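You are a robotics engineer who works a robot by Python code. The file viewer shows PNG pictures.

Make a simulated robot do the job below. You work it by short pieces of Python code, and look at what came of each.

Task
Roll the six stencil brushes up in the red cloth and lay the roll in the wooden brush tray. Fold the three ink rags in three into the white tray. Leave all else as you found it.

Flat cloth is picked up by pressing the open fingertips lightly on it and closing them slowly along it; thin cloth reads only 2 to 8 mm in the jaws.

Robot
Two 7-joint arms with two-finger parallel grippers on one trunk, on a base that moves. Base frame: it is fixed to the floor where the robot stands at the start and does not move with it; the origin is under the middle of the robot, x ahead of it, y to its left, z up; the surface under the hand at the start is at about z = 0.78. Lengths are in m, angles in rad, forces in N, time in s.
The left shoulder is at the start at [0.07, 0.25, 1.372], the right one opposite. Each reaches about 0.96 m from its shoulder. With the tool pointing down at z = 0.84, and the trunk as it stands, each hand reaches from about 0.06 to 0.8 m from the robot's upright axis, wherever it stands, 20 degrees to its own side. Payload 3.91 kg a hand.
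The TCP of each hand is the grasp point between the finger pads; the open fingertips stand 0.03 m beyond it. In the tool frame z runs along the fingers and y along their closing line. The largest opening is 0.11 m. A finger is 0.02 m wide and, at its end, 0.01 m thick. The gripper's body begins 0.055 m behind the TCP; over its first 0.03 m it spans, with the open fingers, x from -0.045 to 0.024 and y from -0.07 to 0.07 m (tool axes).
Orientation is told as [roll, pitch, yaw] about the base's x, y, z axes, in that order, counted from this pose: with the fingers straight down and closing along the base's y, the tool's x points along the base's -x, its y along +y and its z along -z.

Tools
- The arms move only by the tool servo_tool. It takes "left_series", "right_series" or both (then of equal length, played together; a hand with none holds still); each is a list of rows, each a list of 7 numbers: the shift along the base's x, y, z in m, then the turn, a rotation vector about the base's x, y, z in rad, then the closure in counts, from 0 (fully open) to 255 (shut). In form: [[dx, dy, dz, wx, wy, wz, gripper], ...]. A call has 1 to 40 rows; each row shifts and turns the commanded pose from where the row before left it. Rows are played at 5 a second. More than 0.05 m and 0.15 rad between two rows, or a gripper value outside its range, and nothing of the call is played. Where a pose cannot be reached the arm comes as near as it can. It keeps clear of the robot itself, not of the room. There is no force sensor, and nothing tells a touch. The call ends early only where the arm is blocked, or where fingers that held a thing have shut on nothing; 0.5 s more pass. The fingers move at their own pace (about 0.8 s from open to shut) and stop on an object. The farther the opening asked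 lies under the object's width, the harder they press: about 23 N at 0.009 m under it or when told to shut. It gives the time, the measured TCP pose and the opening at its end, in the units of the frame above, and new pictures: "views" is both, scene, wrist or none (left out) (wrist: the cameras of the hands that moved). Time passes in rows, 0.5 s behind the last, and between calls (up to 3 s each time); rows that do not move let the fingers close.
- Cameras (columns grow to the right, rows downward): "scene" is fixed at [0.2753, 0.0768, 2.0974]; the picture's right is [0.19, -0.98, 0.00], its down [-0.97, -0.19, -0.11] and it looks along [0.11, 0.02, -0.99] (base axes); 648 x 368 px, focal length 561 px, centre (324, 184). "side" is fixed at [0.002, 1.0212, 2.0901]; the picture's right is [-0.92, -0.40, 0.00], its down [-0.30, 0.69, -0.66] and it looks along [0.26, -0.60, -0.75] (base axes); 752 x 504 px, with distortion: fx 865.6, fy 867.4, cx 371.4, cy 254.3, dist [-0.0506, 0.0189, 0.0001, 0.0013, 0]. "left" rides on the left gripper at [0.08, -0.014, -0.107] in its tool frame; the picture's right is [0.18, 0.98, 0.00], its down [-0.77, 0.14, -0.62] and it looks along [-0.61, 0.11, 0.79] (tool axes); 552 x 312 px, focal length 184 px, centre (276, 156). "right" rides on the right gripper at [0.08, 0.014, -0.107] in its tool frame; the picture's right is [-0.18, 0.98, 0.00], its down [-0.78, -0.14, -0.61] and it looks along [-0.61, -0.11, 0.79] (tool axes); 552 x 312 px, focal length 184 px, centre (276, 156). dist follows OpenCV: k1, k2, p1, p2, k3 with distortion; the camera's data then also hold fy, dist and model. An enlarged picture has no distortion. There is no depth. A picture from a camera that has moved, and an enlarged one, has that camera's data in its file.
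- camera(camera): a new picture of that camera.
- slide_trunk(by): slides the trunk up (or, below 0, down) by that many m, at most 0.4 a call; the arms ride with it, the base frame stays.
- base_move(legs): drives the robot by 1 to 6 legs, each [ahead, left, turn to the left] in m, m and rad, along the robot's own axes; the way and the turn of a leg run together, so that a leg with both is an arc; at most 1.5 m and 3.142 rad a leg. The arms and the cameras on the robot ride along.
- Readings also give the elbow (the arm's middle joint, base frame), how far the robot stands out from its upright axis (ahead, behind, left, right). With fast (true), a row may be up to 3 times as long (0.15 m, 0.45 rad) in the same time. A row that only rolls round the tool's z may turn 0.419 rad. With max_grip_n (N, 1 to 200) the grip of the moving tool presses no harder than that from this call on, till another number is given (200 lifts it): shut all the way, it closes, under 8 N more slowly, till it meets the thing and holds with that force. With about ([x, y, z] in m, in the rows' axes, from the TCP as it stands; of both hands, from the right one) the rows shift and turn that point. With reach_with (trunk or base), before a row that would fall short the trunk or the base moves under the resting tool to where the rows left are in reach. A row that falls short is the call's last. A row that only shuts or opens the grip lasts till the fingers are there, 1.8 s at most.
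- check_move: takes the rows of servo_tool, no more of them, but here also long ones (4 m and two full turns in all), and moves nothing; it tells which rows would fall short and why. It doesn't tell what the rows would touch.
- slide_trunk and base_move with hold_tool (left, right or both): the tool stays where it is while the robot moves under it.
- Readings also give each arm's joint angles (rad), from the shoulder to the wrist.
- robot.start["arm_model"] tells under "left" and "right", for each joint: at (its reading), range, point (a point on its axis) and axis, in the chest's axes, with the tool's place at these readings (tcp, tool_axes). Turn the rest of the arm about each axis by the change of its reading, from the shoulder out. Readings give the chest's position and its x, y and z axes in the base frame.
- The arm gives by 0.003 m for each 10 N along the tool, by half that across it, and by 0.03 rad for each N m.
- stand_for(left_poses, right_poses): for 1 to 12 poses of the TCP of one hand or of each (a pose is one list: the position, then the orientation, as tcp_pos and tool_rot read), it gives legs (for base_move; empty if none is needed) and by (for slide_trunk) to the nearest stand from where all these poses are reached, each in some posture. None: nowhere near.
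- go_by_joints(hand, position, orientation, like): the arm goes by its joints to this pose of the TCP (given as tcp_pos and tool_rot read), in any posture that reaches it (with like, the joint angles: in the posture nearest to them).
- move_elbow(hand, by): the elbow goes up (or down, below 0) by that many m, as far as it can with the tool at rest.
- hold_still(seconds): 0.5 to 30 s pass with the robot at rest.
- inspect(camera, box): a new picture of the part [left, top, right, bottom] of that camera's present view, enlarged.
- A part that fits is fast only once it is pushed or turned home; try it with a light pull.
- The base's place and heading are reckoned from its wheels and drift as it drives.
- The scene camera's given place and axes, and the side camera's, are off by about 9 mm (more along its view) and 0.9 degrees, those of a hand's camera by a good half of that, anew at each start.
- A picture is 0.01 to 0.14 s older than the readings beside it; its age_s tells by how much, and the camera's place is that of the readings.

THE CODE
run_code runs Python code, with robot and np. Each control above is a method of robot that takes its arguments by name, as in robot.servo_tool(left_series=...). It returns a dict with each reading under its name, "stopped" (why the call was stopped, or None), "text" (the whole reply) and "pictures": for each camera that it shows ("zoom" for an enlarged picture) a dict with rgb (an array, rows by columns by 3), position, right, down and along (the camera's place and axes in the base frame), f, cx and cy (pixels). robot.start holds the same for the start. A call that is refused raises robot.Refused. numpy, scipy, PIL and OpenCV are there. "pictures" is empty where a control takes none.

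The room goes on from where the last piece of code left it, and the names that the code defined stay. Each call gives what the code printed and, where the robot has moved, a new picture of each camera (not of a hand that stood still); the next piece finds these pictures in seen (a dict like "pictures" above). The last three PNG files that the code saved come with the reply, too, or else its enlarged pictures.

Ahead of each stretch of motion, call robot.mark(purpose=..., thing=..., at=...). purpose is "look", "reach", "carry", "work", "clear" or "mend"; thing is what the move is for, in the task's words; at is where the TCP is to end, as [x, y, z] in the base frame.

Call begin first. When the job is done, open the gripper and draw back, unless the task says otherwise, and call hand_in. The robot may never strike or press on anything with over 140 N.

Request:
begin()

```text
The code runs in /workdir/runs/start0.
clock: 0.0
left_tcp_pos: [0.4656, 0.1761, 0.953]
left_tool_rot: [-0.004, 0.009, 0.003]
left_opening: 0.11
left_joint angles: [0.588, 0.663, -0.993, 1.967, 0.857, -1.707, 1.03]
left_elbow: [0.26, 0.4831, 1.1071]
right_tcp_pos: [0.4464, -0.2225, 0.9032]
right_tool_rot: [0.004, 0.0, 0.003]
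right_opening: 0.11
right_joint angles: [0.03, 0.136, -0.176, 1.95, 0.154, -1.946, 0.229]
right_elbow: [0.1009, -0.3008, 0.9761]
trunk travel left (down, up): [-0.807, 0.133]
robot x, y, heading: [0.0002, 0.002, 0.003]
stands out: [0.52, 0.29, 0.57, 0.36]
chest position: [0.0038, 0.0005, 1.3718]
chest axes: [[1.0, 0.0, -0.0027], [0.0, 1.0, -0.0004], [0.0027, 0.0004, 1.0]]
at 0 s; pictures: scene, right, left, side
```

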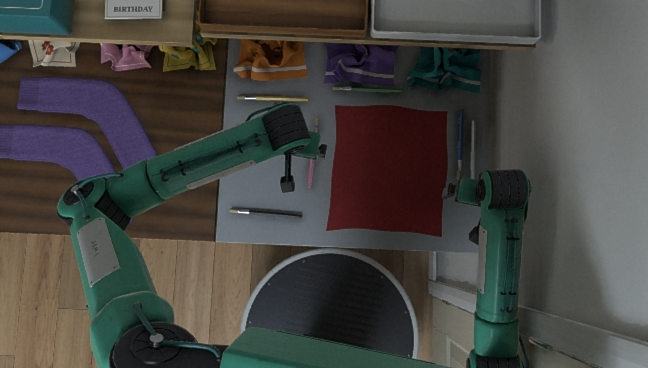

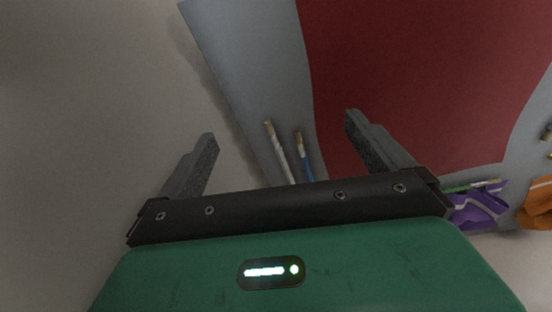

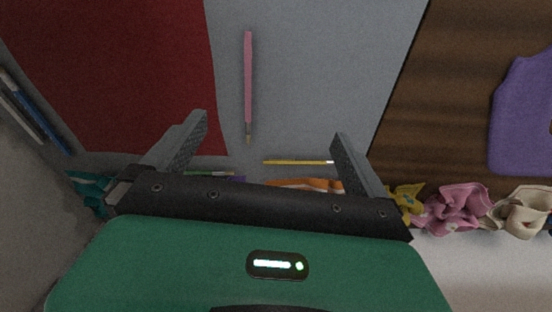

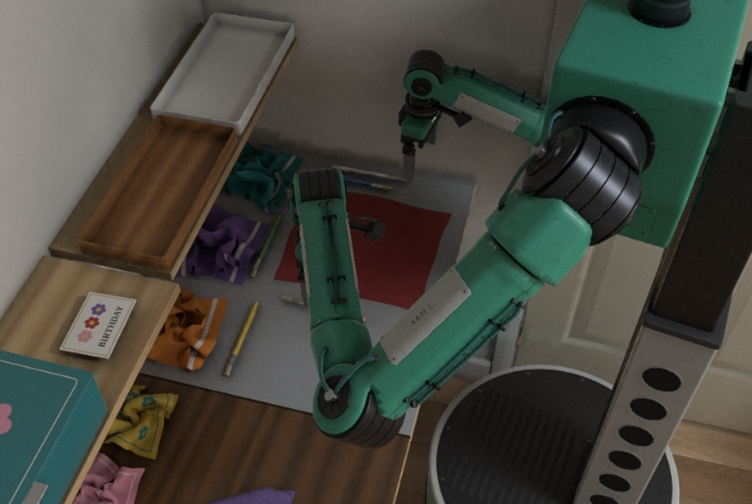

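```python
import json
from PIL import Image
print(robot.start.keys())
print(robot.start['text'])
for k,v in robot.start['pictures'].items():
    print(k,{a:b for a,b in v.items() if a!='rgb'})
print(robot.start['arm_model'])
r=robot.inspect(camera='scene',box=[200,0,540,260])
print(r['text'])
print({a:b for a,b in r['pictures']['zoom'].items() if a!='rgb'}, r['pictures']['zoom']['rgb'].shape)
r2=robot.inspect(camera='side',box=[120,100,500,440])
r3=robot.inspect(camera='side',box=[30,0,330,300])
```

```text
dict_keys(['stopped', 'text', 'clock', 'left_tcp_pos', 'left_tool_rot', 'left_opening', 'left_joint angles', 'left_elbow', 'right_tcp_pos', 'right_tool_rot', 'right_opening', 'right_joint angles', 'right_elbow', 'trunk travel left (down, up)', 'robot x, y, heading', 'stands out', 'chest position', 'chest axes', 'pictures', 'arm_model'])
clock: 0.0
left_tcp_pos: [0.4656, 0.1761, 0.953]
left_tool_rot: [-0.004, 0.009, 0.003]
left_opening: 0.11
left_joint angles: [0.588, 0.663, -0.993, 1.967, 0.857, -1.707, 1.03]
left_elbow: [0.26, 0.4831, 1.1071]
right_tcp_pos: [0.4464, -0.2225, 0.9032]
right_tool_rot: [0.004, 0.0, 0.003]
right_opening: 0.11
right_joint angles: [0.03, 0.136, -0.176, 1.95, 0.154, -1.946, 0.229]
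right_elbow: [0.1009, -0.3008, 0.9761]
trunk travel left (down, up): [-0.807, 0.133]
robot x, y, heading: [0.0002, 0.002, 0.003]
stands out: [0.52, 0.29, 0.57, 0.36]
chest position: [0.0038, 0.0005, 1.3718]
chest axes: [[1.0, 0.0, -0.0027], [0.0, 1.0, -0.0004], [0.0027, 0.0004, 1.0]]
scene {'position': array([0.2753, 0.0768, 2.0974]), 'right': array([ 0.193 , -0.9812,  0.    ]), 'down': array([-0.9748, -0.1918, -0.1136]), 'along': array([ 0.1114,  0.0219, -0.9935]), 'f': 561.1, 'cx': 324.0, 'cy': 184.0, 'age_s': 0.132}
right {'position': array([ 0.3664, -0.2083,  1.0104]), 'right': array([0.1761, 0.9844, 0.0043]), 'down': array([ 0.7759, -0.1414,  0.6148]), 'along': array([ 0.6058, -0.105 , -0.7887]), 'f': 184.3, 'cx': 276.0, 'cy': 156.0, 'age_s': 0.137}
left {'position': array([0.3862, 0.1617, 1.0618]), 'right': array([-0.1815,  0.9834, -0.0018]), 'down': array([0.7797, 0.145 , 0.6091]), 'along': array([ 0.5992,  0.1092, -0.7931]), 'f': 184.3, 'cx': 276.0, 'cy': 156.0, 'age_s': 0.114}
side {'position': array([2.0000e-03, 1.0212e+00, 2.0901e+00]), 'right': array([-0.918 , -0.3967,  0.    ]), 'down': array([-0.2985,  0.6908, -0.6586]), 'along': array([ 0.2612, -0.6045, -0.7525]), 'f': 865.6, 'cx': 371.4, 'cy': 254.3, 'fy': 867.4, 'dist': array([-0.0506,  0.0189,  0.0001,  0.0013,  0.    ]), 'model': 'radial', 'age_s': 0.135}
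{'left': {'at': [0.58853, 0.66392, -0.99379, 1.96664, 0.85696, -1.70693, 1.02957], 'range': [[-1.15192, 2.96706], [-0.40143, 2.56563], [-2.56563, 2.56563], [0.03491, 2.51327], [-2.86234, 2.86234], [-2.00713, 2.00713], [-3.00197, 3.00197]], 'point': [[0.0663, 0.1738, 0.0006], [0.0663, 0.2494, 0.0006], [0.1189, 0.3234, -0.0778], [0.2567, 0.4828, -0.2633], [0.3314, 0.3889, -0.2602], [0.4608, 0.1759, -0.2258], [0.4607, 0.1757, -0.2808]], 'axis': [[0.0, -1.0, -0.0004], [0.8302, -0.0002, 0.5574], [-0.439, -0.6165, 0.6536], [-0.5084, -0.4294, -0.7464], [-0.5143, 0.8466, -0.1367], [-0.8549, -0.5188, 0.0035], [0.0025, 0.0027, 1.0]], 'slides': [False, False, False, False, False, False, False], 'tcp': [0.4603, 0.1754, -0.4158], 'tool_axes': [[-1.0, -0.0042, 0.0025], [-0.0042, 1.0, -0.0027], [-0.0025, -0.0027, -1.0]]}, 'right': {'at': [0.0288, 0.13648, -0.17628, 1.94953, 0.15411, -1.94691, 0.22829], 'range': [[-1.15192, 2.96706], [-0.40143, 2.56563], [-2.56563, 2.56563], [0.03491, 2.51327], [-2.86234, 2.86234], [-2.00713, 2.00713], [-3.00197, 3.00197]], 'point': [[0.0663, -0.175, 0.0004], [0.0663, -0.2506, 0.0004], [0.07, -0.2668, -0.1184], [0.0985, -0.3013, -0.3956], [0.2133, -0.2775, -0.3698], [0.4406, -0.2243, -0.2759], [0.4409, -0.224, -0.3309]], 'axis': [[0.0, -1.0, -0.0004], [-0.9995, 0.0, -0.0315], [0.0312, -0.1356, -0.9903], [0.1711, -0.9754, 0.139], [0.9034, 0.2116, 0.3729], [0.2294, -0.9733, -0.0035], [0.0051, 0.0048, -1.0]], 'slides': [False, False, False, False, False, False, False], 'tcp': [0.4416, -0.2234, -0.4659], 'tool_axes': [[-1.0, -0.0032, -0.0051], [-0.0032, 1.0, 0.0048], [0.0051, 0.0048, -1.0]]}}
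1.42 times; it has an f, cx and cy of its own
{'position': array([0.2753, 0.0768, 2.0974]), 'right': array([ 0.193 , -0.9812,  0.    ]), 'down': array([-0.9748, -0.1918, -0.1136]), 'along': array([ 0.1114,  0.0219, -0.9935]), 'f': 794.2, 'cx': 258.9, 'cy': 260.4, 'age_s': 0.132} (368, 648, 3)
at 0 s; pictures: 002_zoom.png, 003_zoom.png, 004_zoom.png
```

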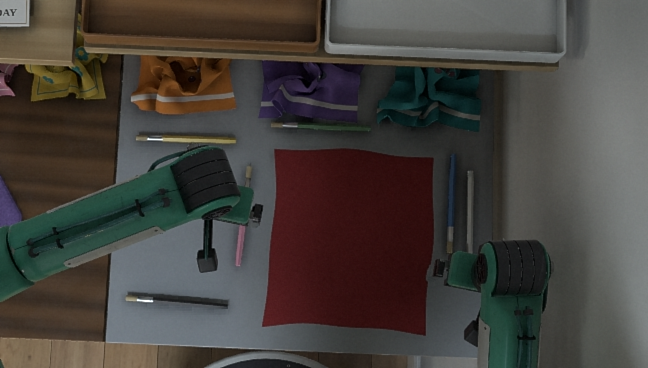

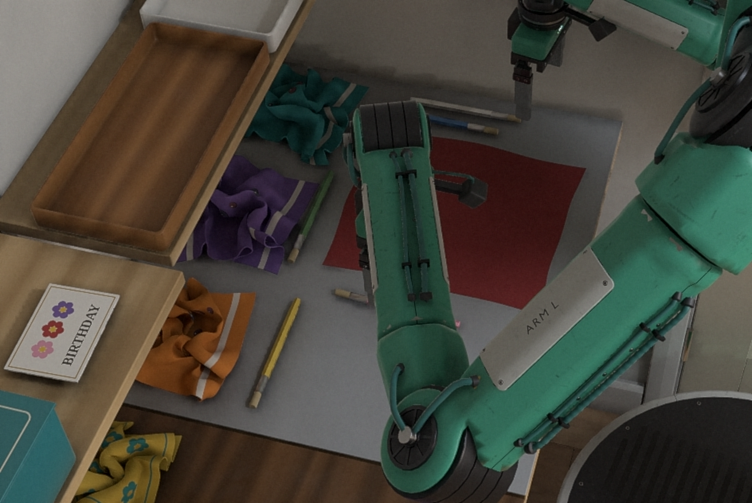

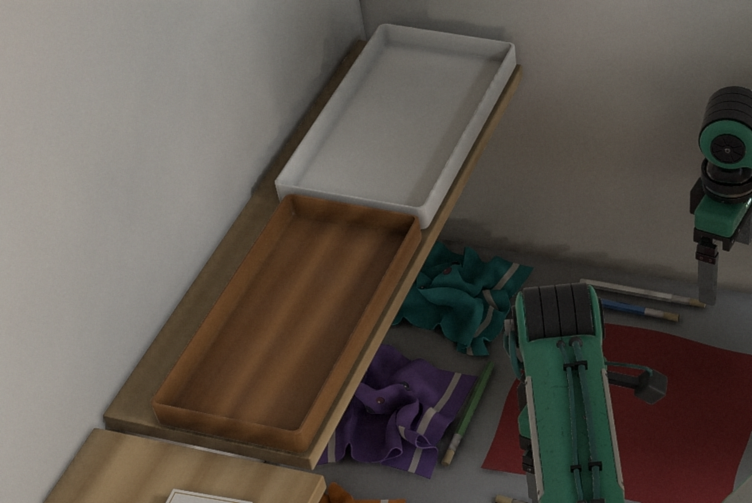

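```python
import cv2
def save(img,name,s=1,gain=1.0):
    im=np.clip(img.astype(float)*gain,0,255).astype(np.uint8)
    if s!=1: im=cv2.resize(im,None,fx=s,fy=s,interpolation=cv2.INTER_CUBIC)
    Image.fromarray(im).save(name)
def zoom(cam,box):
    return robot.inspect(camera=cam,box=box)['pictures']['zoom']
z1=zoom('scene',[220,20,360,100]); z2=zoom('scene',[350,30,490,110])
z3=zoom('side',[130,130,330,390])
save(np.vstack([z1['rgb'],z2['rgb']]),'a.png',1.5,1.6)
save(z3['rgb'],'b.png',1.7,1.6)
z4=zoom('scene',[0,0,230,130])
save(z4['rgb'],'c.png',1.5,1.5)
```

```text
at 0 s; pictures: a.png, b.png, c.png
```

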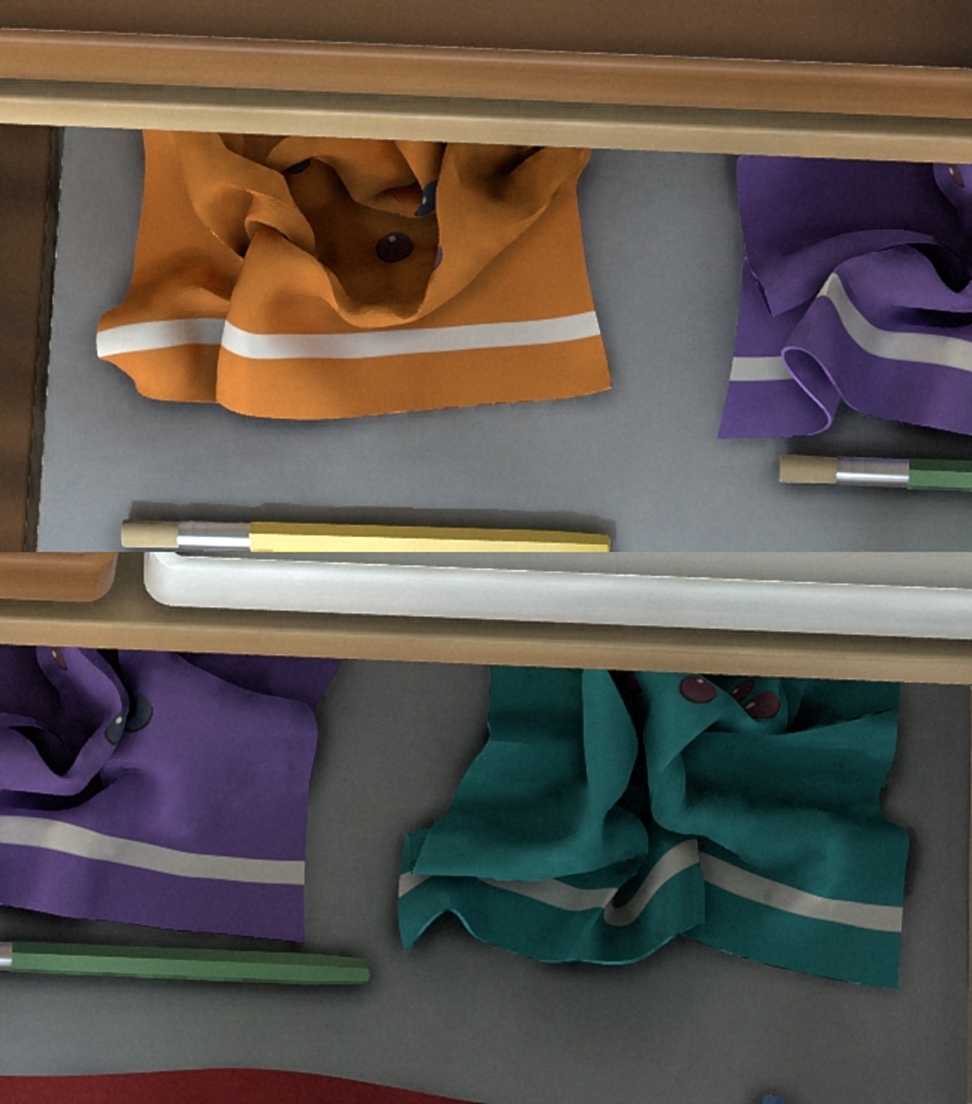

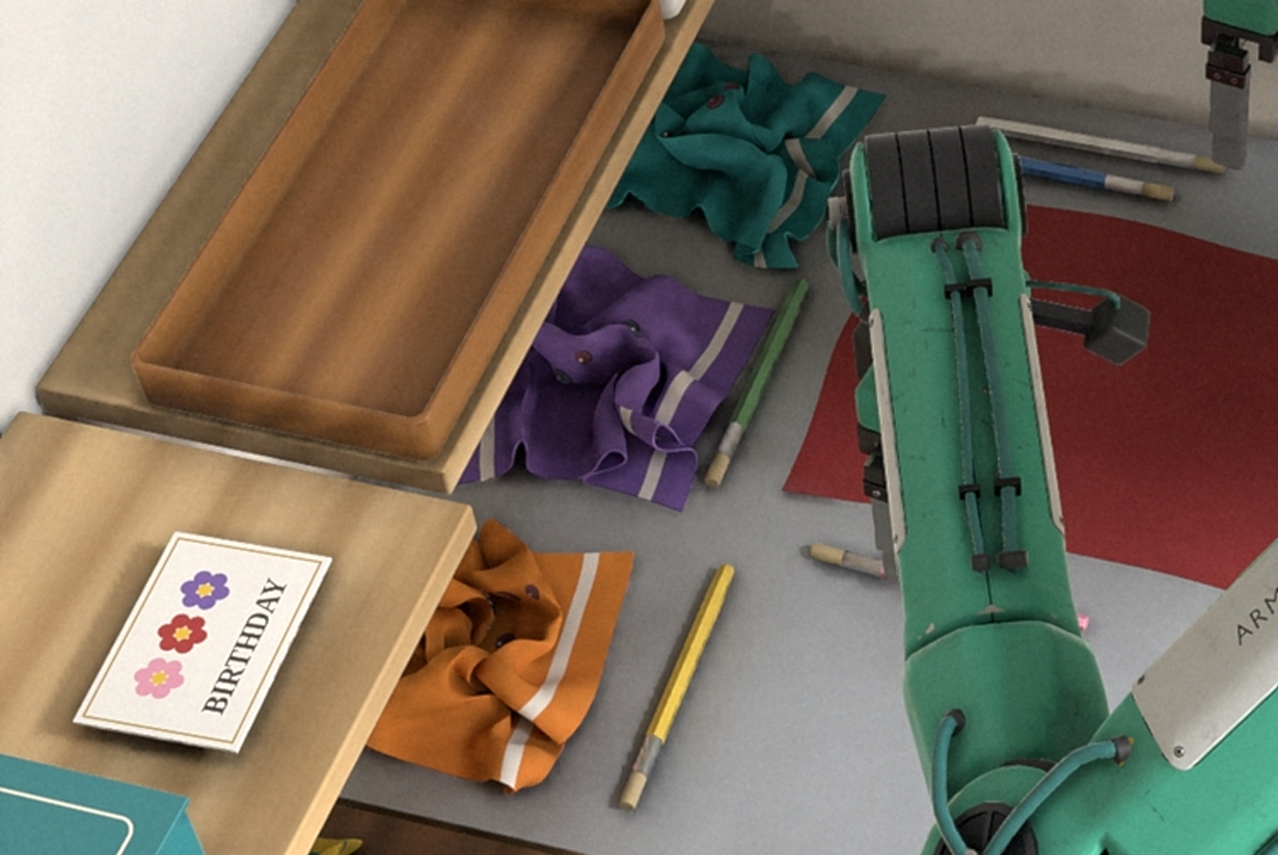

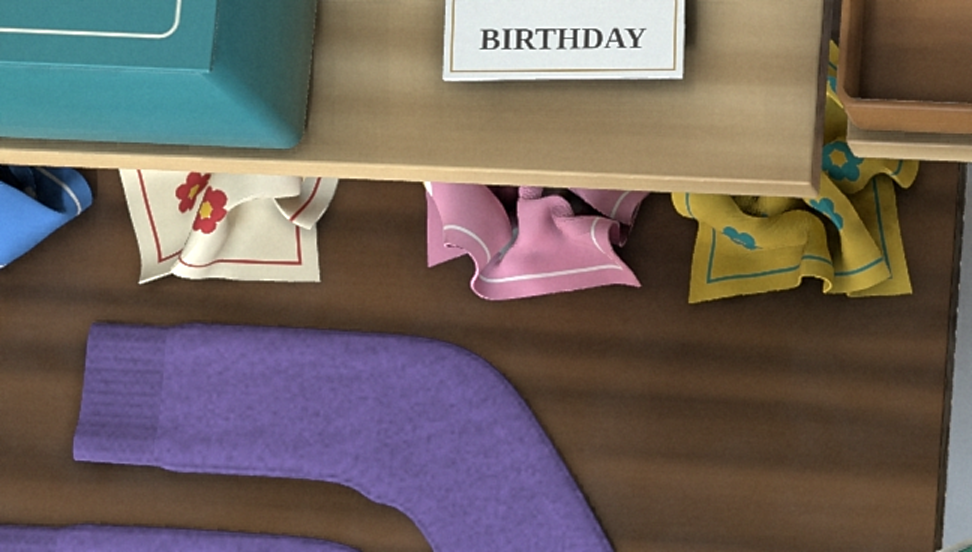

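```python
from scipy.spatial.transform import Rotation as Rot
np.set_printoptions(precision=4,suppress=True,linewidth=160)
def ray(c,u,v):
    if c.get('dist') is not None:
        K=np.array([[c['f'],0,c['cx']],[0,c.get('fy',c['f']),c['cy']],[0,0,1]])
        x,y=cv2.undistortPoints(np.array([[[u,v]]],float),K,np.array(c['dist'],float))[0,0]
    else:
        x=(u-c['cx'])/c['f']; y=(v-c['cy'])/c.get('fy',c['f'])
    d=c['along']+x*c['right']+y*c['down']
    return np.array(c['position'],float),d/np.linalg.norm(d)
def hit(c,u,v,z=0.78):
    o,d=ray(c,u,v); return o+d*(z-o[2])/d[2]
def proj(c,p):
    q=np.array(p,float)-c['position']
    x=q@c['right']/(q@c['along']); y=q@c['down']/(q@c['along'])
    if c.get('dist') is not None:
        k1,k2,p1,p2,k3=c['dist']; r2=x*x+y*y; s=1+k1*r2+k2*r2*r2+k3*r2**3
        x,y=x*s+2*p1*x*y+p2*(r2+2*x*x), y*s+p1*(r2+2*y*y)+2*p2*x*y
    return np.array([c['cx']+c['f']*x,c['cy']+c.get('fy',c['f'])*y])
def tri(*obs):
    A=np.zeros((3,3));b=np.zeros(3);R=[]
    for c,u,v in obs:
        o,d=ray(c,u,v);M=np.eye(3)-np.outer(d,d);A+=M;b+=M@o;R.append((o,M))
    p=np.linalg.solve(A,b)
    return p,[round(float(np.linalg.norm(M@(p-o))),4) for o,M in R]
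S=robot.start['pictures']
sc,sd,L0,R0=S['scene'],S['side'],S['left'],S['right']
for n,(u,v) in dict(clothFL=(335.5,105),clothFR=(448,112),clothNR=(442,236),clothNL=(326.5,229.5),tableNL=(216,241),tableNR=(478,252),tableFL=(227,40)).items():
    print(n,hit(sc,u,v))
for n,(u,v) in dict(clothFL=(275,278),clothNR=(451,214),tableNR=(476,180),tableNL=(412,436)).items():
    print(n,hit(sd,u,v))
save(sc['rgb'],'a.png',2.4,1.4);save(sd['rgb'],'b.png',2,1.4)
save(np.vstack([L0['rgb'],R0['rgb']]),'c.png',2.4,1.5)
```

```text
clothFL [0.6157 0.1156 0.78  ]
clothFR [ 0.651  -0.1524  0.78  ]
clothNR [ 0.3562 -0.1885  0.78  ]
clothNL [0.3189 0.0794 0.78  ]
tableNL [0.2428 0.3275 0.78  ]
tableNR [ 0.3358 -0.2772  0.78  ]
tableFL [0.7237 0.4057 0.78  ]
clothFL [0.6063 0.1007 0.78  ]
clothNR [ 0.348  -0.2003  0.78  ]
tableNR [ 0.3329 -0.3184  0.78  ]
tableNL [0.2306 0.318  0.78  ]
at 0 s; pictures: a.png, b.png, c.png
```

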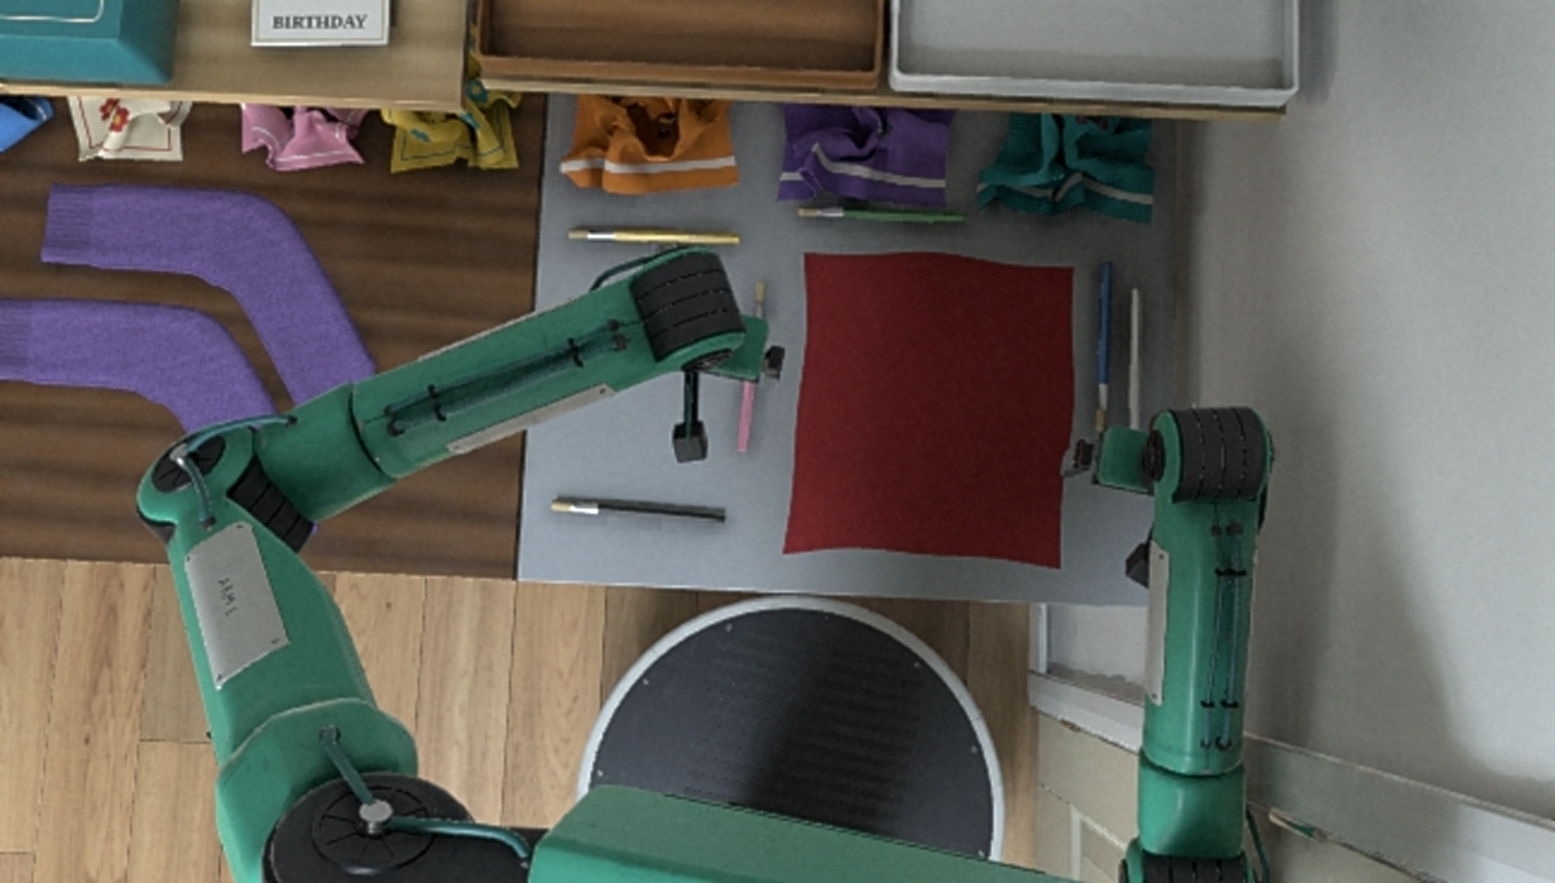

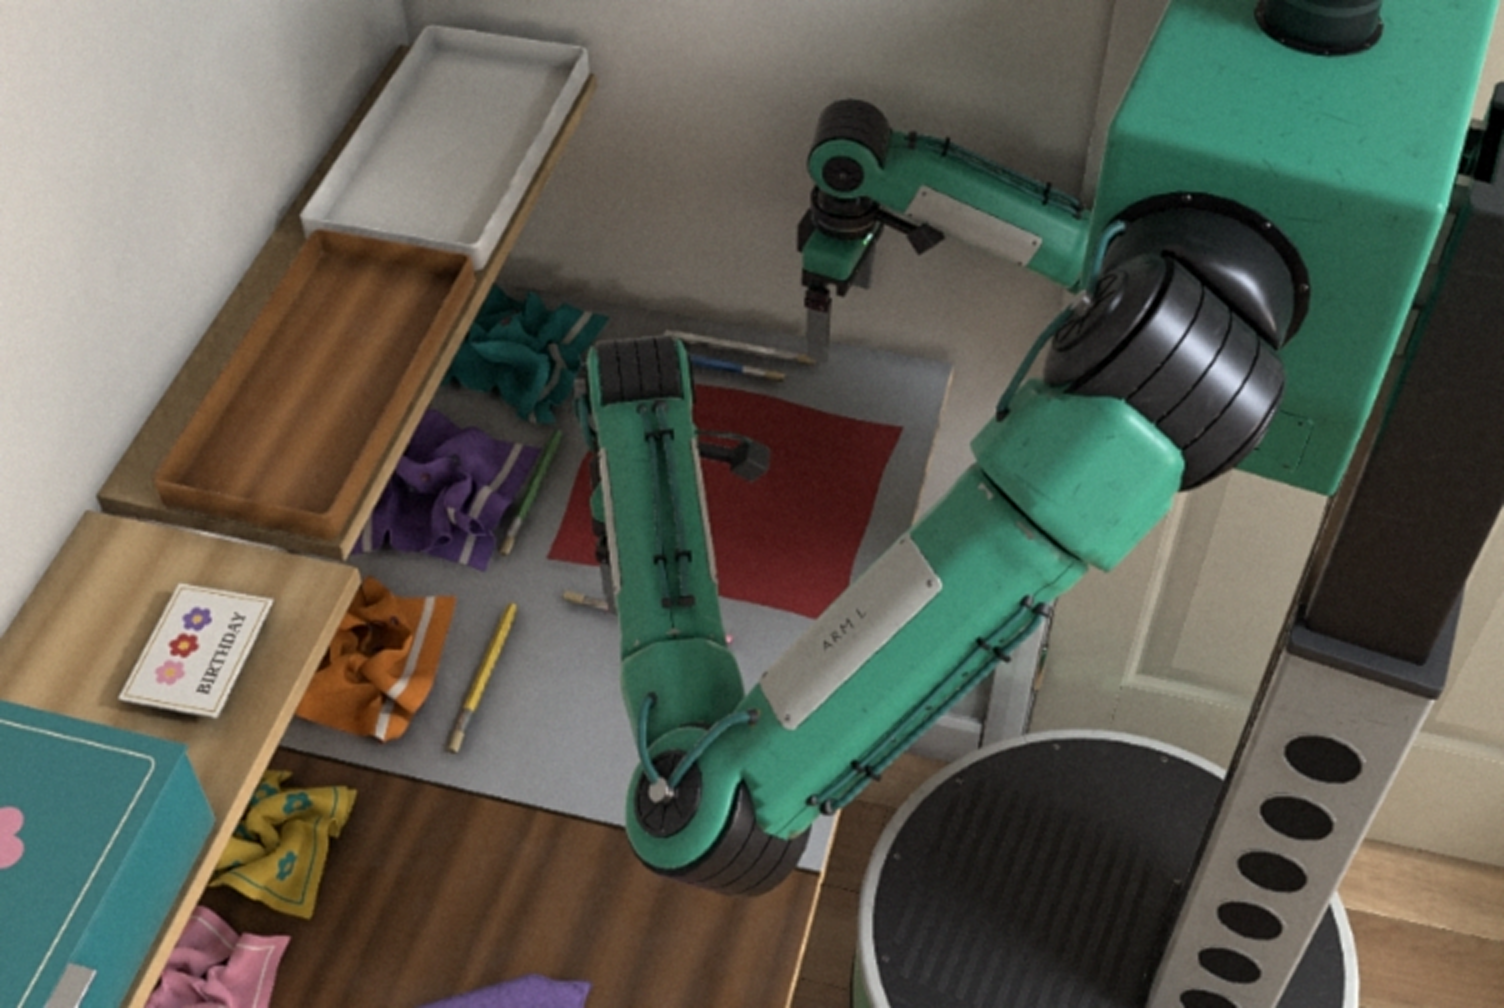

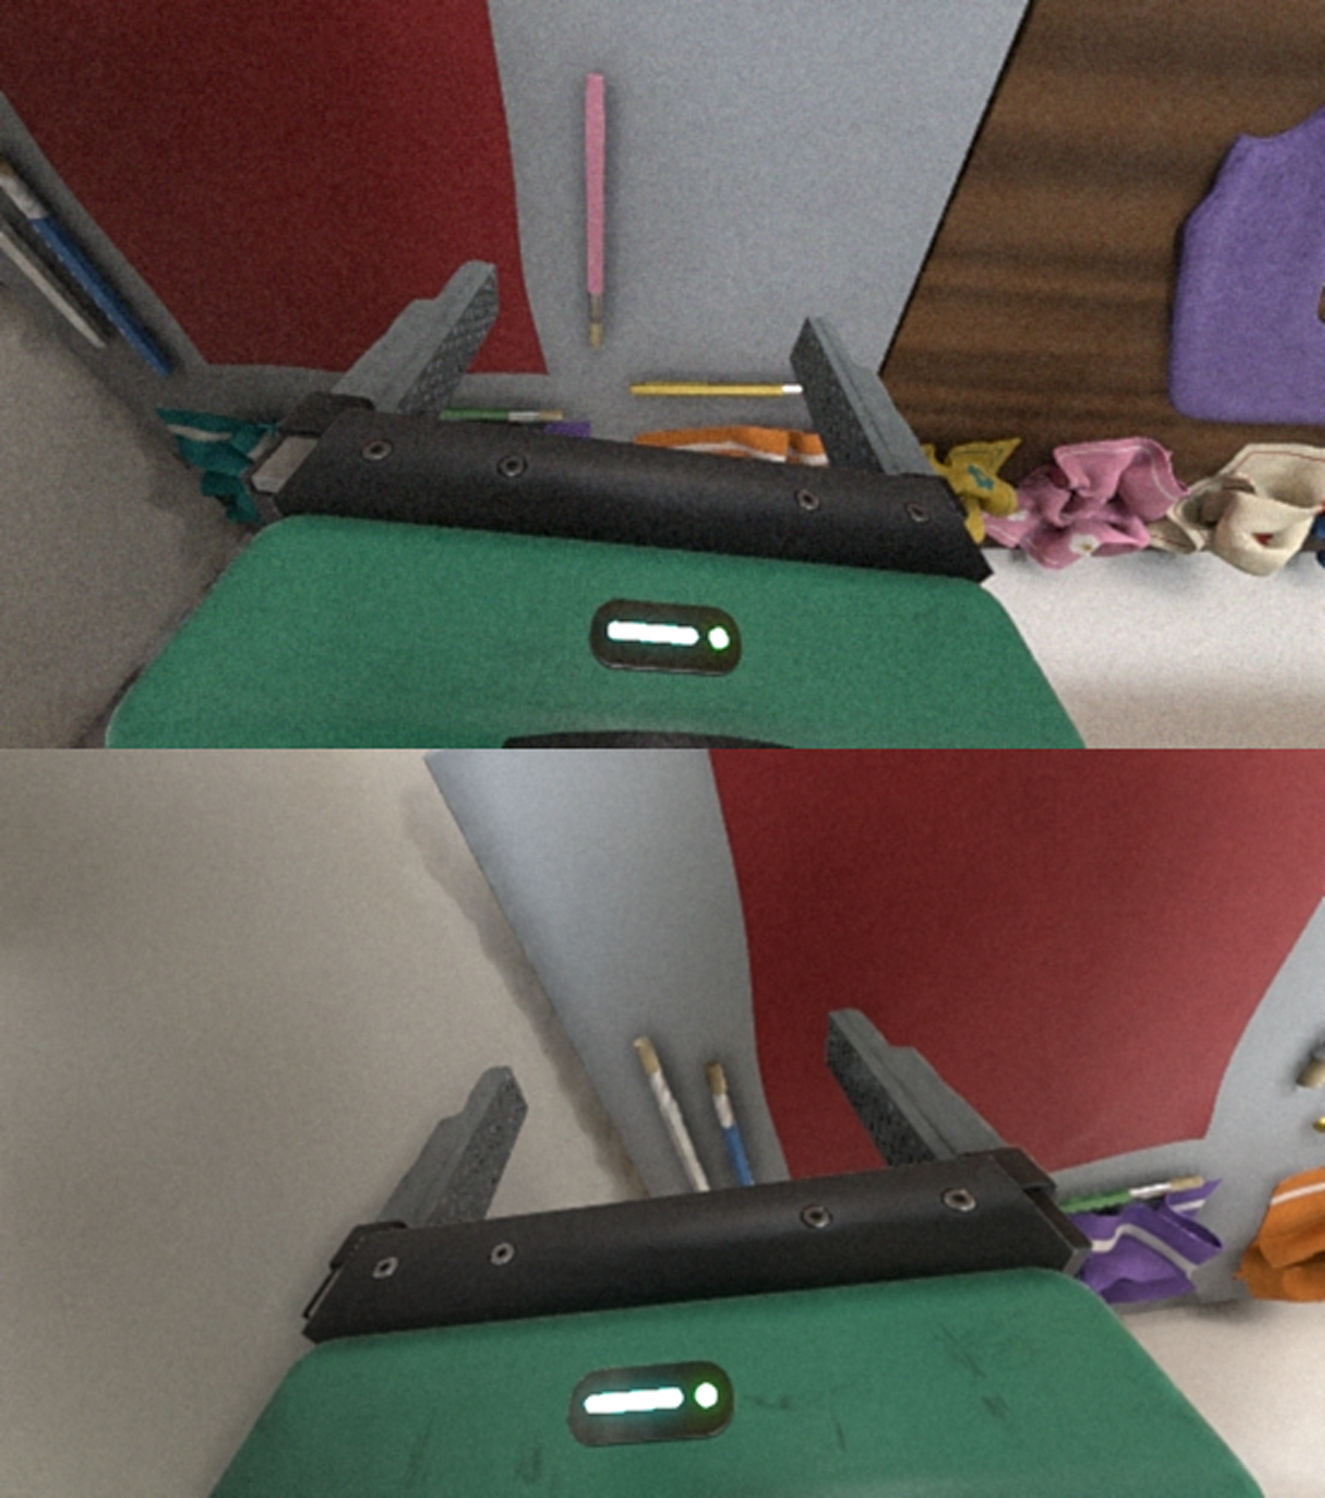

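```python
def zview(cam,box,base=None,step=10,gain=1.5,s=1.0):
    """zoom with ticks in the ORIGINAL (undistorted for side) pixel frame"""
    z=zoom(cam,box)
    return z
def hires(cam,box,k=4):
    """mosaic of zooms into one pinhole picture k times the camera's resolution"""
    W,H={'scene':(648,368),'side':(752,504),'left':(552,312),'right':(552,312)}[cam]
    base=robot.camera(camera=cam)['pictures'][cam]
    l,t,r,b=box
    out=np.zeros((int((b-t)*k),int((r-l)*k),3),np.uint8)
    C=dict(position=base['position'],right=base['right'],down=base['down'],along=base['along'],f=base['f']*k,cx=(base['cx']-l)*k,cy=(base['cy']-t)*k)
    tw,th=W/k,H/k
    nx=int(np.ceil((r-l)/(tw*0.9)));ny=int(np.ceil((b-t)/(th*0.9)))
    for i in range(nx):
        for j in range(ny):
            cx=l+(i+.5)*(r-l)/nx; cy=t+(j+.5)*(b-t)/ny
            x0=min(max(cx-tw/2,0),W-tw);y0=min(max(cy-th/2,0),H-th)
            z=zoom(cam,[int(x0),int(y0),int(x0+tw),int(y0+th)])
            Kz=np.array([[z['f'],0,z['cx']],[0,z['f'],z['cy']],[0,0,1]]);Kc=np.array([[C['f'],0,C['cx']],[0,C['f'],C['cy']],[0,0,1]])
            Rz=np.array([z['right'],z['down'],z['along']]);Rc=np.array([C['right'],C['down'],C['along']])
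            Hm=Kc@Rc@np.linalg.inv(Rz)@np.linalg.inv(Kz)
            w=cv2.warpPerspective(z['rgb'],Hm,(out.shape[1],out.shape[0]))
            m=cv2.warpPerspective(np.full(z['rgb'].shape[:2],255,np.uint8),Hm,(out.shape[1],out.shape[0]))==255
            out[m]=w[m]
    C['rgb']=out
    return C
import time
t=time.time()
H1=hires('scene',[200,0,550,265],4)
H2=hires('side',[40,0,490,450],3)
print(time.time()-t)
save(H1['rgb'],'a.png',1,1.6);save(H2['rgb'],'b.png',1,1.6)
```

```text
8.103737115859985
at 0 s; pictures: a.png, b.png
```

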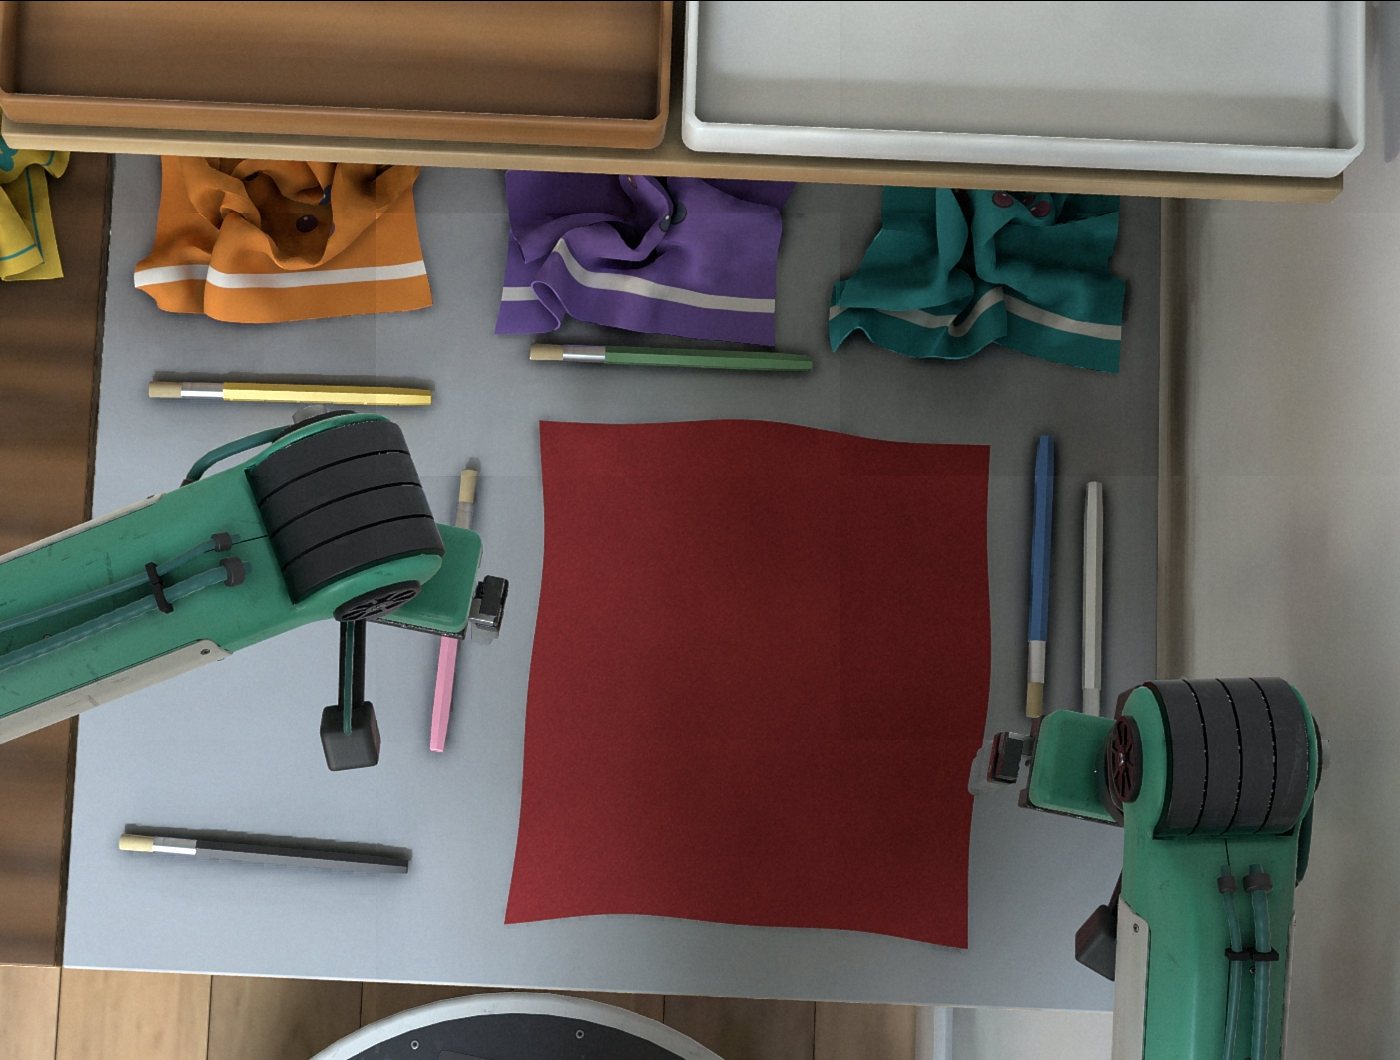

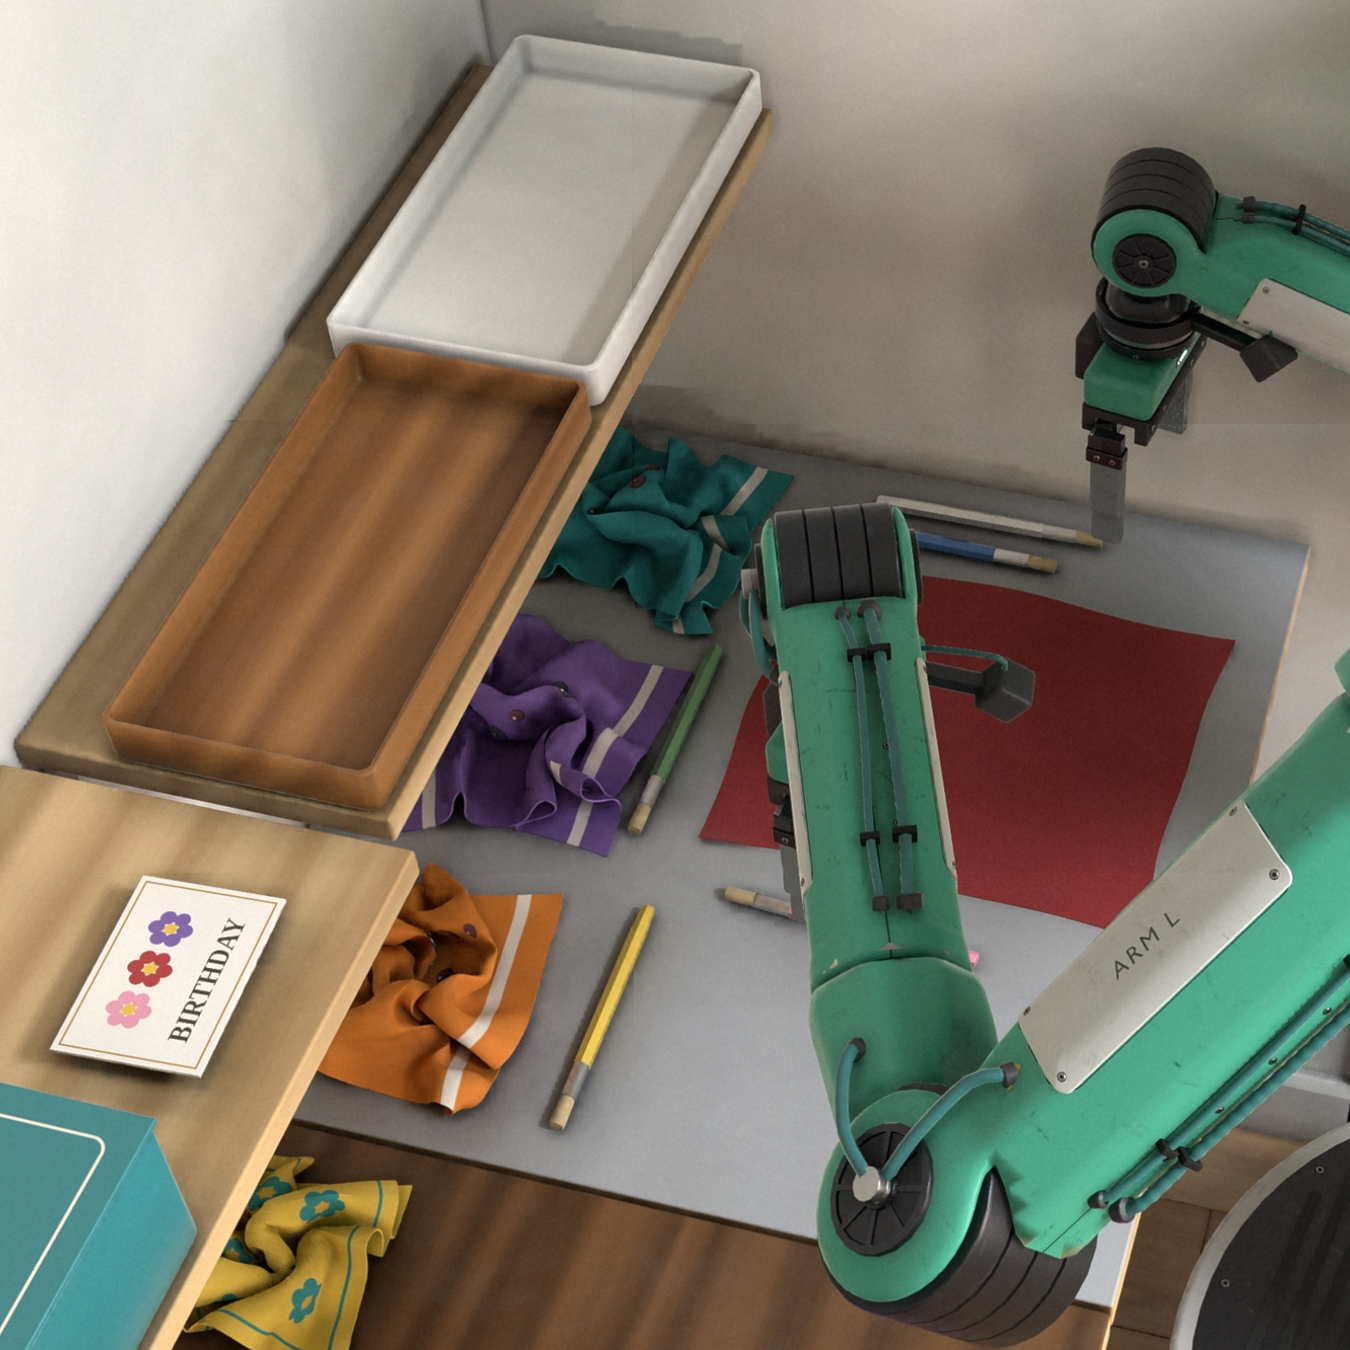

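```python
H3=hires('left',[0,0,552,250],3)
H4=hires('right',[100,0,552,250],3)
save(H3['rgb'],'a.png',1,1.6);save(H4['rgb'],'b.png',1,1.6)
```

```text
at 0 s; pictures: a.png, b.png
```

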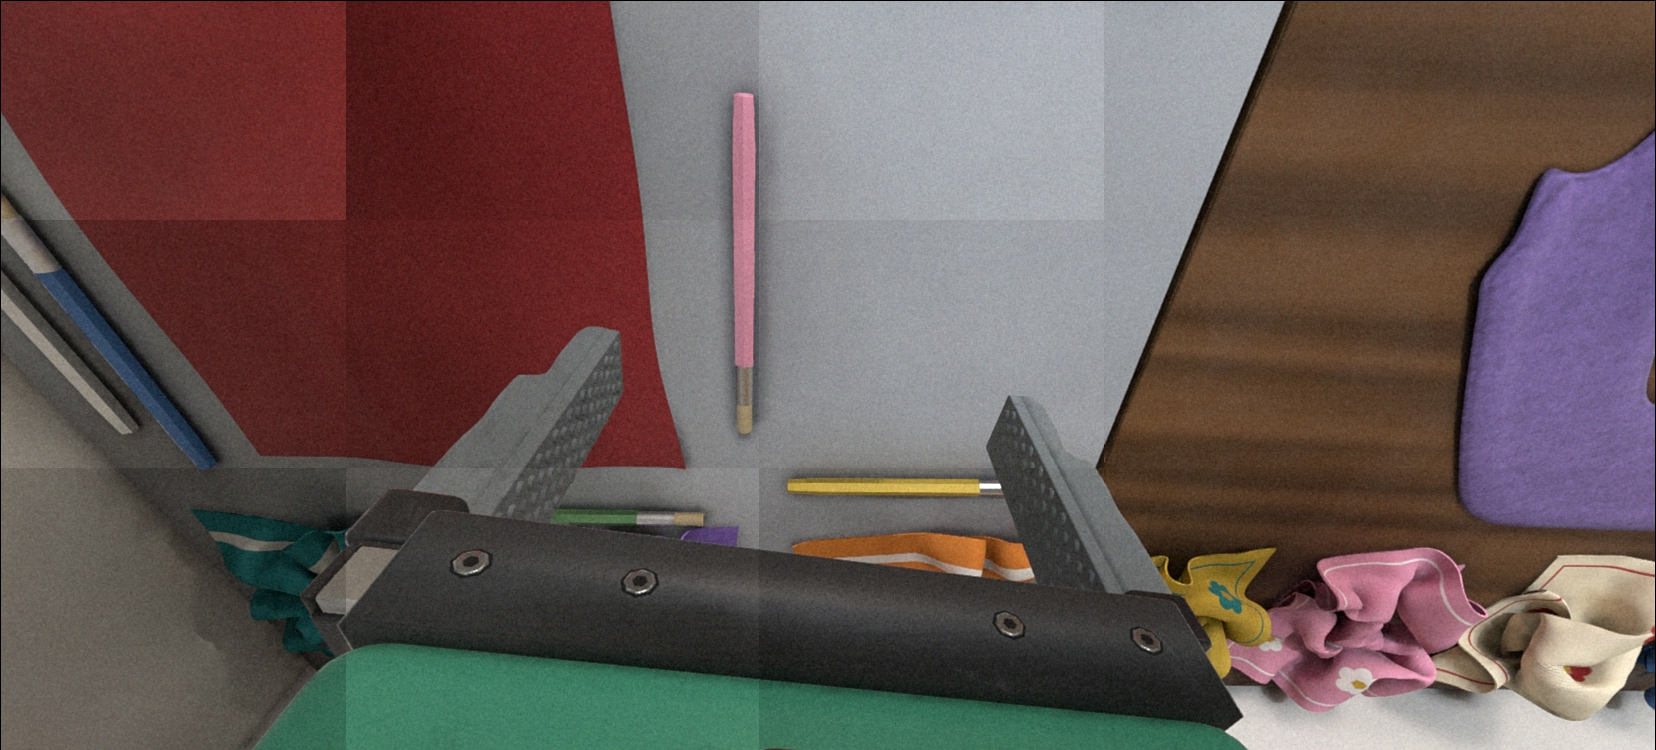

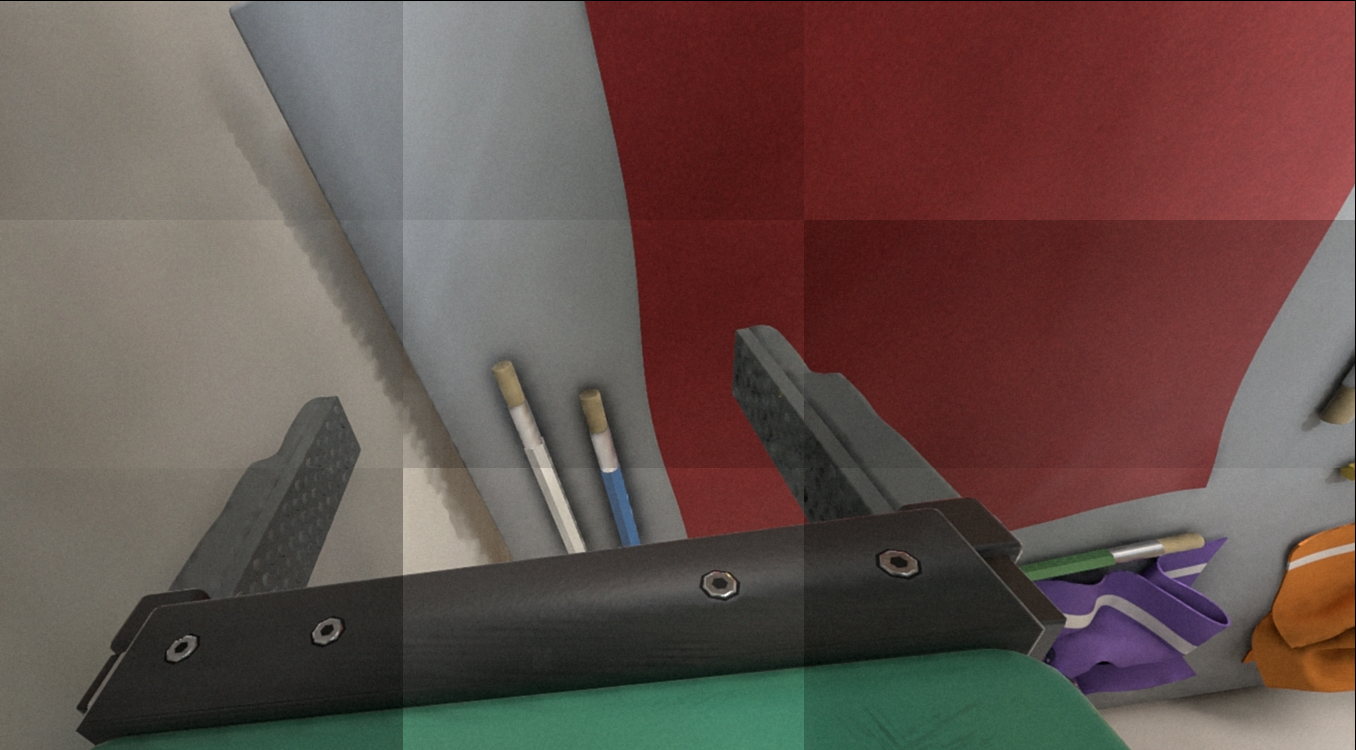

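```python
from scipy.optimize import least_squares
def toolR(rot):
    return Rot.from_euler('xyz',rot).as_matrix()@np.diag([-1,1,-1.])
def adj(c,p,pivot=None):
    c=dict(c);Rm=Rot.from_rotvec(p[3:]).as_matrix()
    c['position']=np.array(c['position'])+p[:3]
    for k in('right','down','along'): c[k]=Rm@c[k]
    return c
cams0=[H1,H2,H3,H4]
obs={
'clothFL':(0.002,{0:(540,421),1:(699,837),2:(685,468),3:(1207,487)}),
'clothFR':(0.002,{0:(990,446),2:(259,456)}),
'clothNR':(0.002,{0:(967.5,948),1:(1235,640)}),
'purNL':(0.002,{0:(495,333),1:(607,856),2:(739,527),3:(1227,537)}),
'purNR':(0.002,{0:(775,346),1:(693,671)}),
'orNR':(0.002,{0:(432,306),1:(563,894),2:(793,546)}),
'teNR':(0.002,{0:(1118,373),1:(795,475),2:(191,510)}),
'yelE':(0.006,{0:(431,398),1:(648,908),2:(788,486)}),
'yelT':(0.006,{0:(149,389),1:(558,1127)}),
'grT':(0.006,{0:(530,352),1:(635,830),2:(704,519),3:(1204,540)}),
'grE':(0.006,{0:(812,364),1:(717,647)}),
'blT':(0.006,{0:(1033,716),1:(1056,566),3:(590,394)}),
'blE':(0.006,{0:(1046,436),2:(208,466)}),
'whE':(0.006,{0:(1094,482),1:(878,502),2:(130,430)}),
'whT':(0.006,{1:(1101,542),3:(501,365)}),
'piT':(0.006,{0:(469,470),1:(724,893),2:(745,432)}),
'piE':(0.006,{0:(436,750),1:(978,957),2:(744,96)}),
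'tabNR':(0.0,{1:(1308,545),3:(233,10)}),
'hank':(None,{0:(63,277),1:(412,1186),2:(1276,548)}),
'shelfNR':(None,{0:(1343,176),1:(773,111)}),
}
st=robot.start
def tp(h,q,r=st): return np.array(r[h+'_tcp_pos'])+toolR(r[h+'_tool_rot'])@np.array(q)
known=[(2,tp('left',[0.01,-0.055,0.03]),(619,332)),(2,tp('left',[-0.01,-0.055,0.03]),(622,390)),(2,tp('left',[0.01,0.055,0.03]),(1009,397)),(2,tp('left',[-0.01,0.055,0.03]),(987,447)),
(3,tp('right',[0.01,0.055,0.03]),(738,331)),(3,tp('right',[-0.01,0.055,0.03]),(733,392)),(3,tp('right',[0.01,-0.055,0.03]),(336,397)),(3,tp('right',[-0.01,-0.055,0.03]),(360,448)),(1,tp('right',[0,0.062,0.03]),(1108,541))]
for i,p,uv in known: print(i,proj(cams0[i],p),uv)
names=list(obs)
P0=np.array([tri(*[(cams0[i],*uv) for i,uv in obs[n][1].items()])[0] for n in names])
def res(x):
    cs=[adj(cams0[i],x[6*i:6*i+6]) for i in range(4)];zt=x[24];P=x[25:].reshape(-1,3);r=[]
    for i in range(4):
        r+=list(x[6*i:6*i+3]/(0.007 if i<2 else 0.004))+list(x[6*i+3:6*i+6]/(0.01 if i<2 else 0.007))
    r.append((zt-0.78)/0.006)
    for n,p in zip(names,P):
        dz,o=obs[n]
        if dz is not None: r.append((p[2]-zt-dz)/0.0015)
        for i,uv in o.items(): r+=list((proj(cs[i],p)-uv)/1.5)
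    for i,p,uv in known: r+=list((proj(cs[i],p)-uv)/6)
    return np.array(r)
sol=least_squares(res,np.r_[np.zeros(24),0.78,P0.ravel()],loss='soft_l1')
X=sol.x;print(X[:24].reshape(4,6),X[24],np.sqrt(np.mean(sol.fun**2)))
for n,p in zip(names,X[25:].reshape(-1,3)): print(n,p)
CORR={'scene':X[0:6],'side':X[6:12]}
C1,C2,C3,C4=[adj(cams0[i],X[6*i:6*i+6]) for i in range(4)]
for i,p,uv in known: print(i,proj([C1,C2,C3,C4][i],p),uv)
```

```text
2 [630.7819 331.6436] (619, 332)
2 [633.4144 395.9043] (622, 390)
2 [1022.0637  395.6704] (1009, 397)
2 [996.7797 450.8291] (987, 447)
3 [724.7078 332.4248] (738, 331)
3 [722.1654 397.0243] (733, 392)
3 [331.285  397.1231] (336, 397)
3 [356.9061 452.531 ] (360, 448)
1 [1084.8517  543.4336] (1108, 541)
[[-0.0067 -0.0089 -0.004   0.0028 -0.0076  0.0079]
 [ 0.0044 -0.0022 -0.002   0.0027 -0.0004  0.0073]
 [-0.0013  0.0036  0.0001  0.0014 -0.0084 -0.0023]
 [ 0.0012 -0.0023 -0.001  -0.0043  0.0015  0.0023]] 0.7796940268837035 9.133900993304687
clothFL [0.6172 0.114  0.782 ]
clothFR [ 0.6562 -0.1525  0.7817]
clothNR [ 0.3591 -0.192   0.782 ]
purNL [0.6654 0.1514 0.7797]
purNR [ 0.6909 -0.0151  0.7816]
orNR [0.6739 0.1918 0.7826]
teNR [ 0.7158 -0.22    0.7814]
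yelE [0.6174 0.1808 0.7851]
yelT [0.5879 0.3472 0.7853]
grT [0.6562 0.1285 0.7862]
grE [ 0.6836 -0.0386  0.7857]
blT [ 0.5002 -0.205   0.7866]
blE [ 0.6674 -0.1837  0.7856]
whE [ 0.6455 -0.2164  0.7854]
whT [ 0.4799 -0.2426  0.7851]
piT [0.5793 0.1498 0.785 ]
piE [0.4103 0.134  0.7864]
tabNR [ 0.3444 -0.3022  0.7804]
hank [0.6466 0.415  0.7804]
shelfNR [ 0.7264 -0.2409  1.0837]
2 [617.531  328.9607] (619, 332)
2 [621.5076 393.0505] (622, 390)
2 [1009.4162  392.043 ] (1009, 397)
2 [985.0821 447.0906] (987, 447)
3 [736.7799 329.7793] (738, 331)
3 [733.1329 395.4266] (733, 392)
3 [337.8765 393.8147] (336, 397)
3 [363.1031 450.0752] (360, 448)
1 [1106.0857  539.5114] (1108, 541)
at 0 s; pictures: none, as the robot has not moved
```

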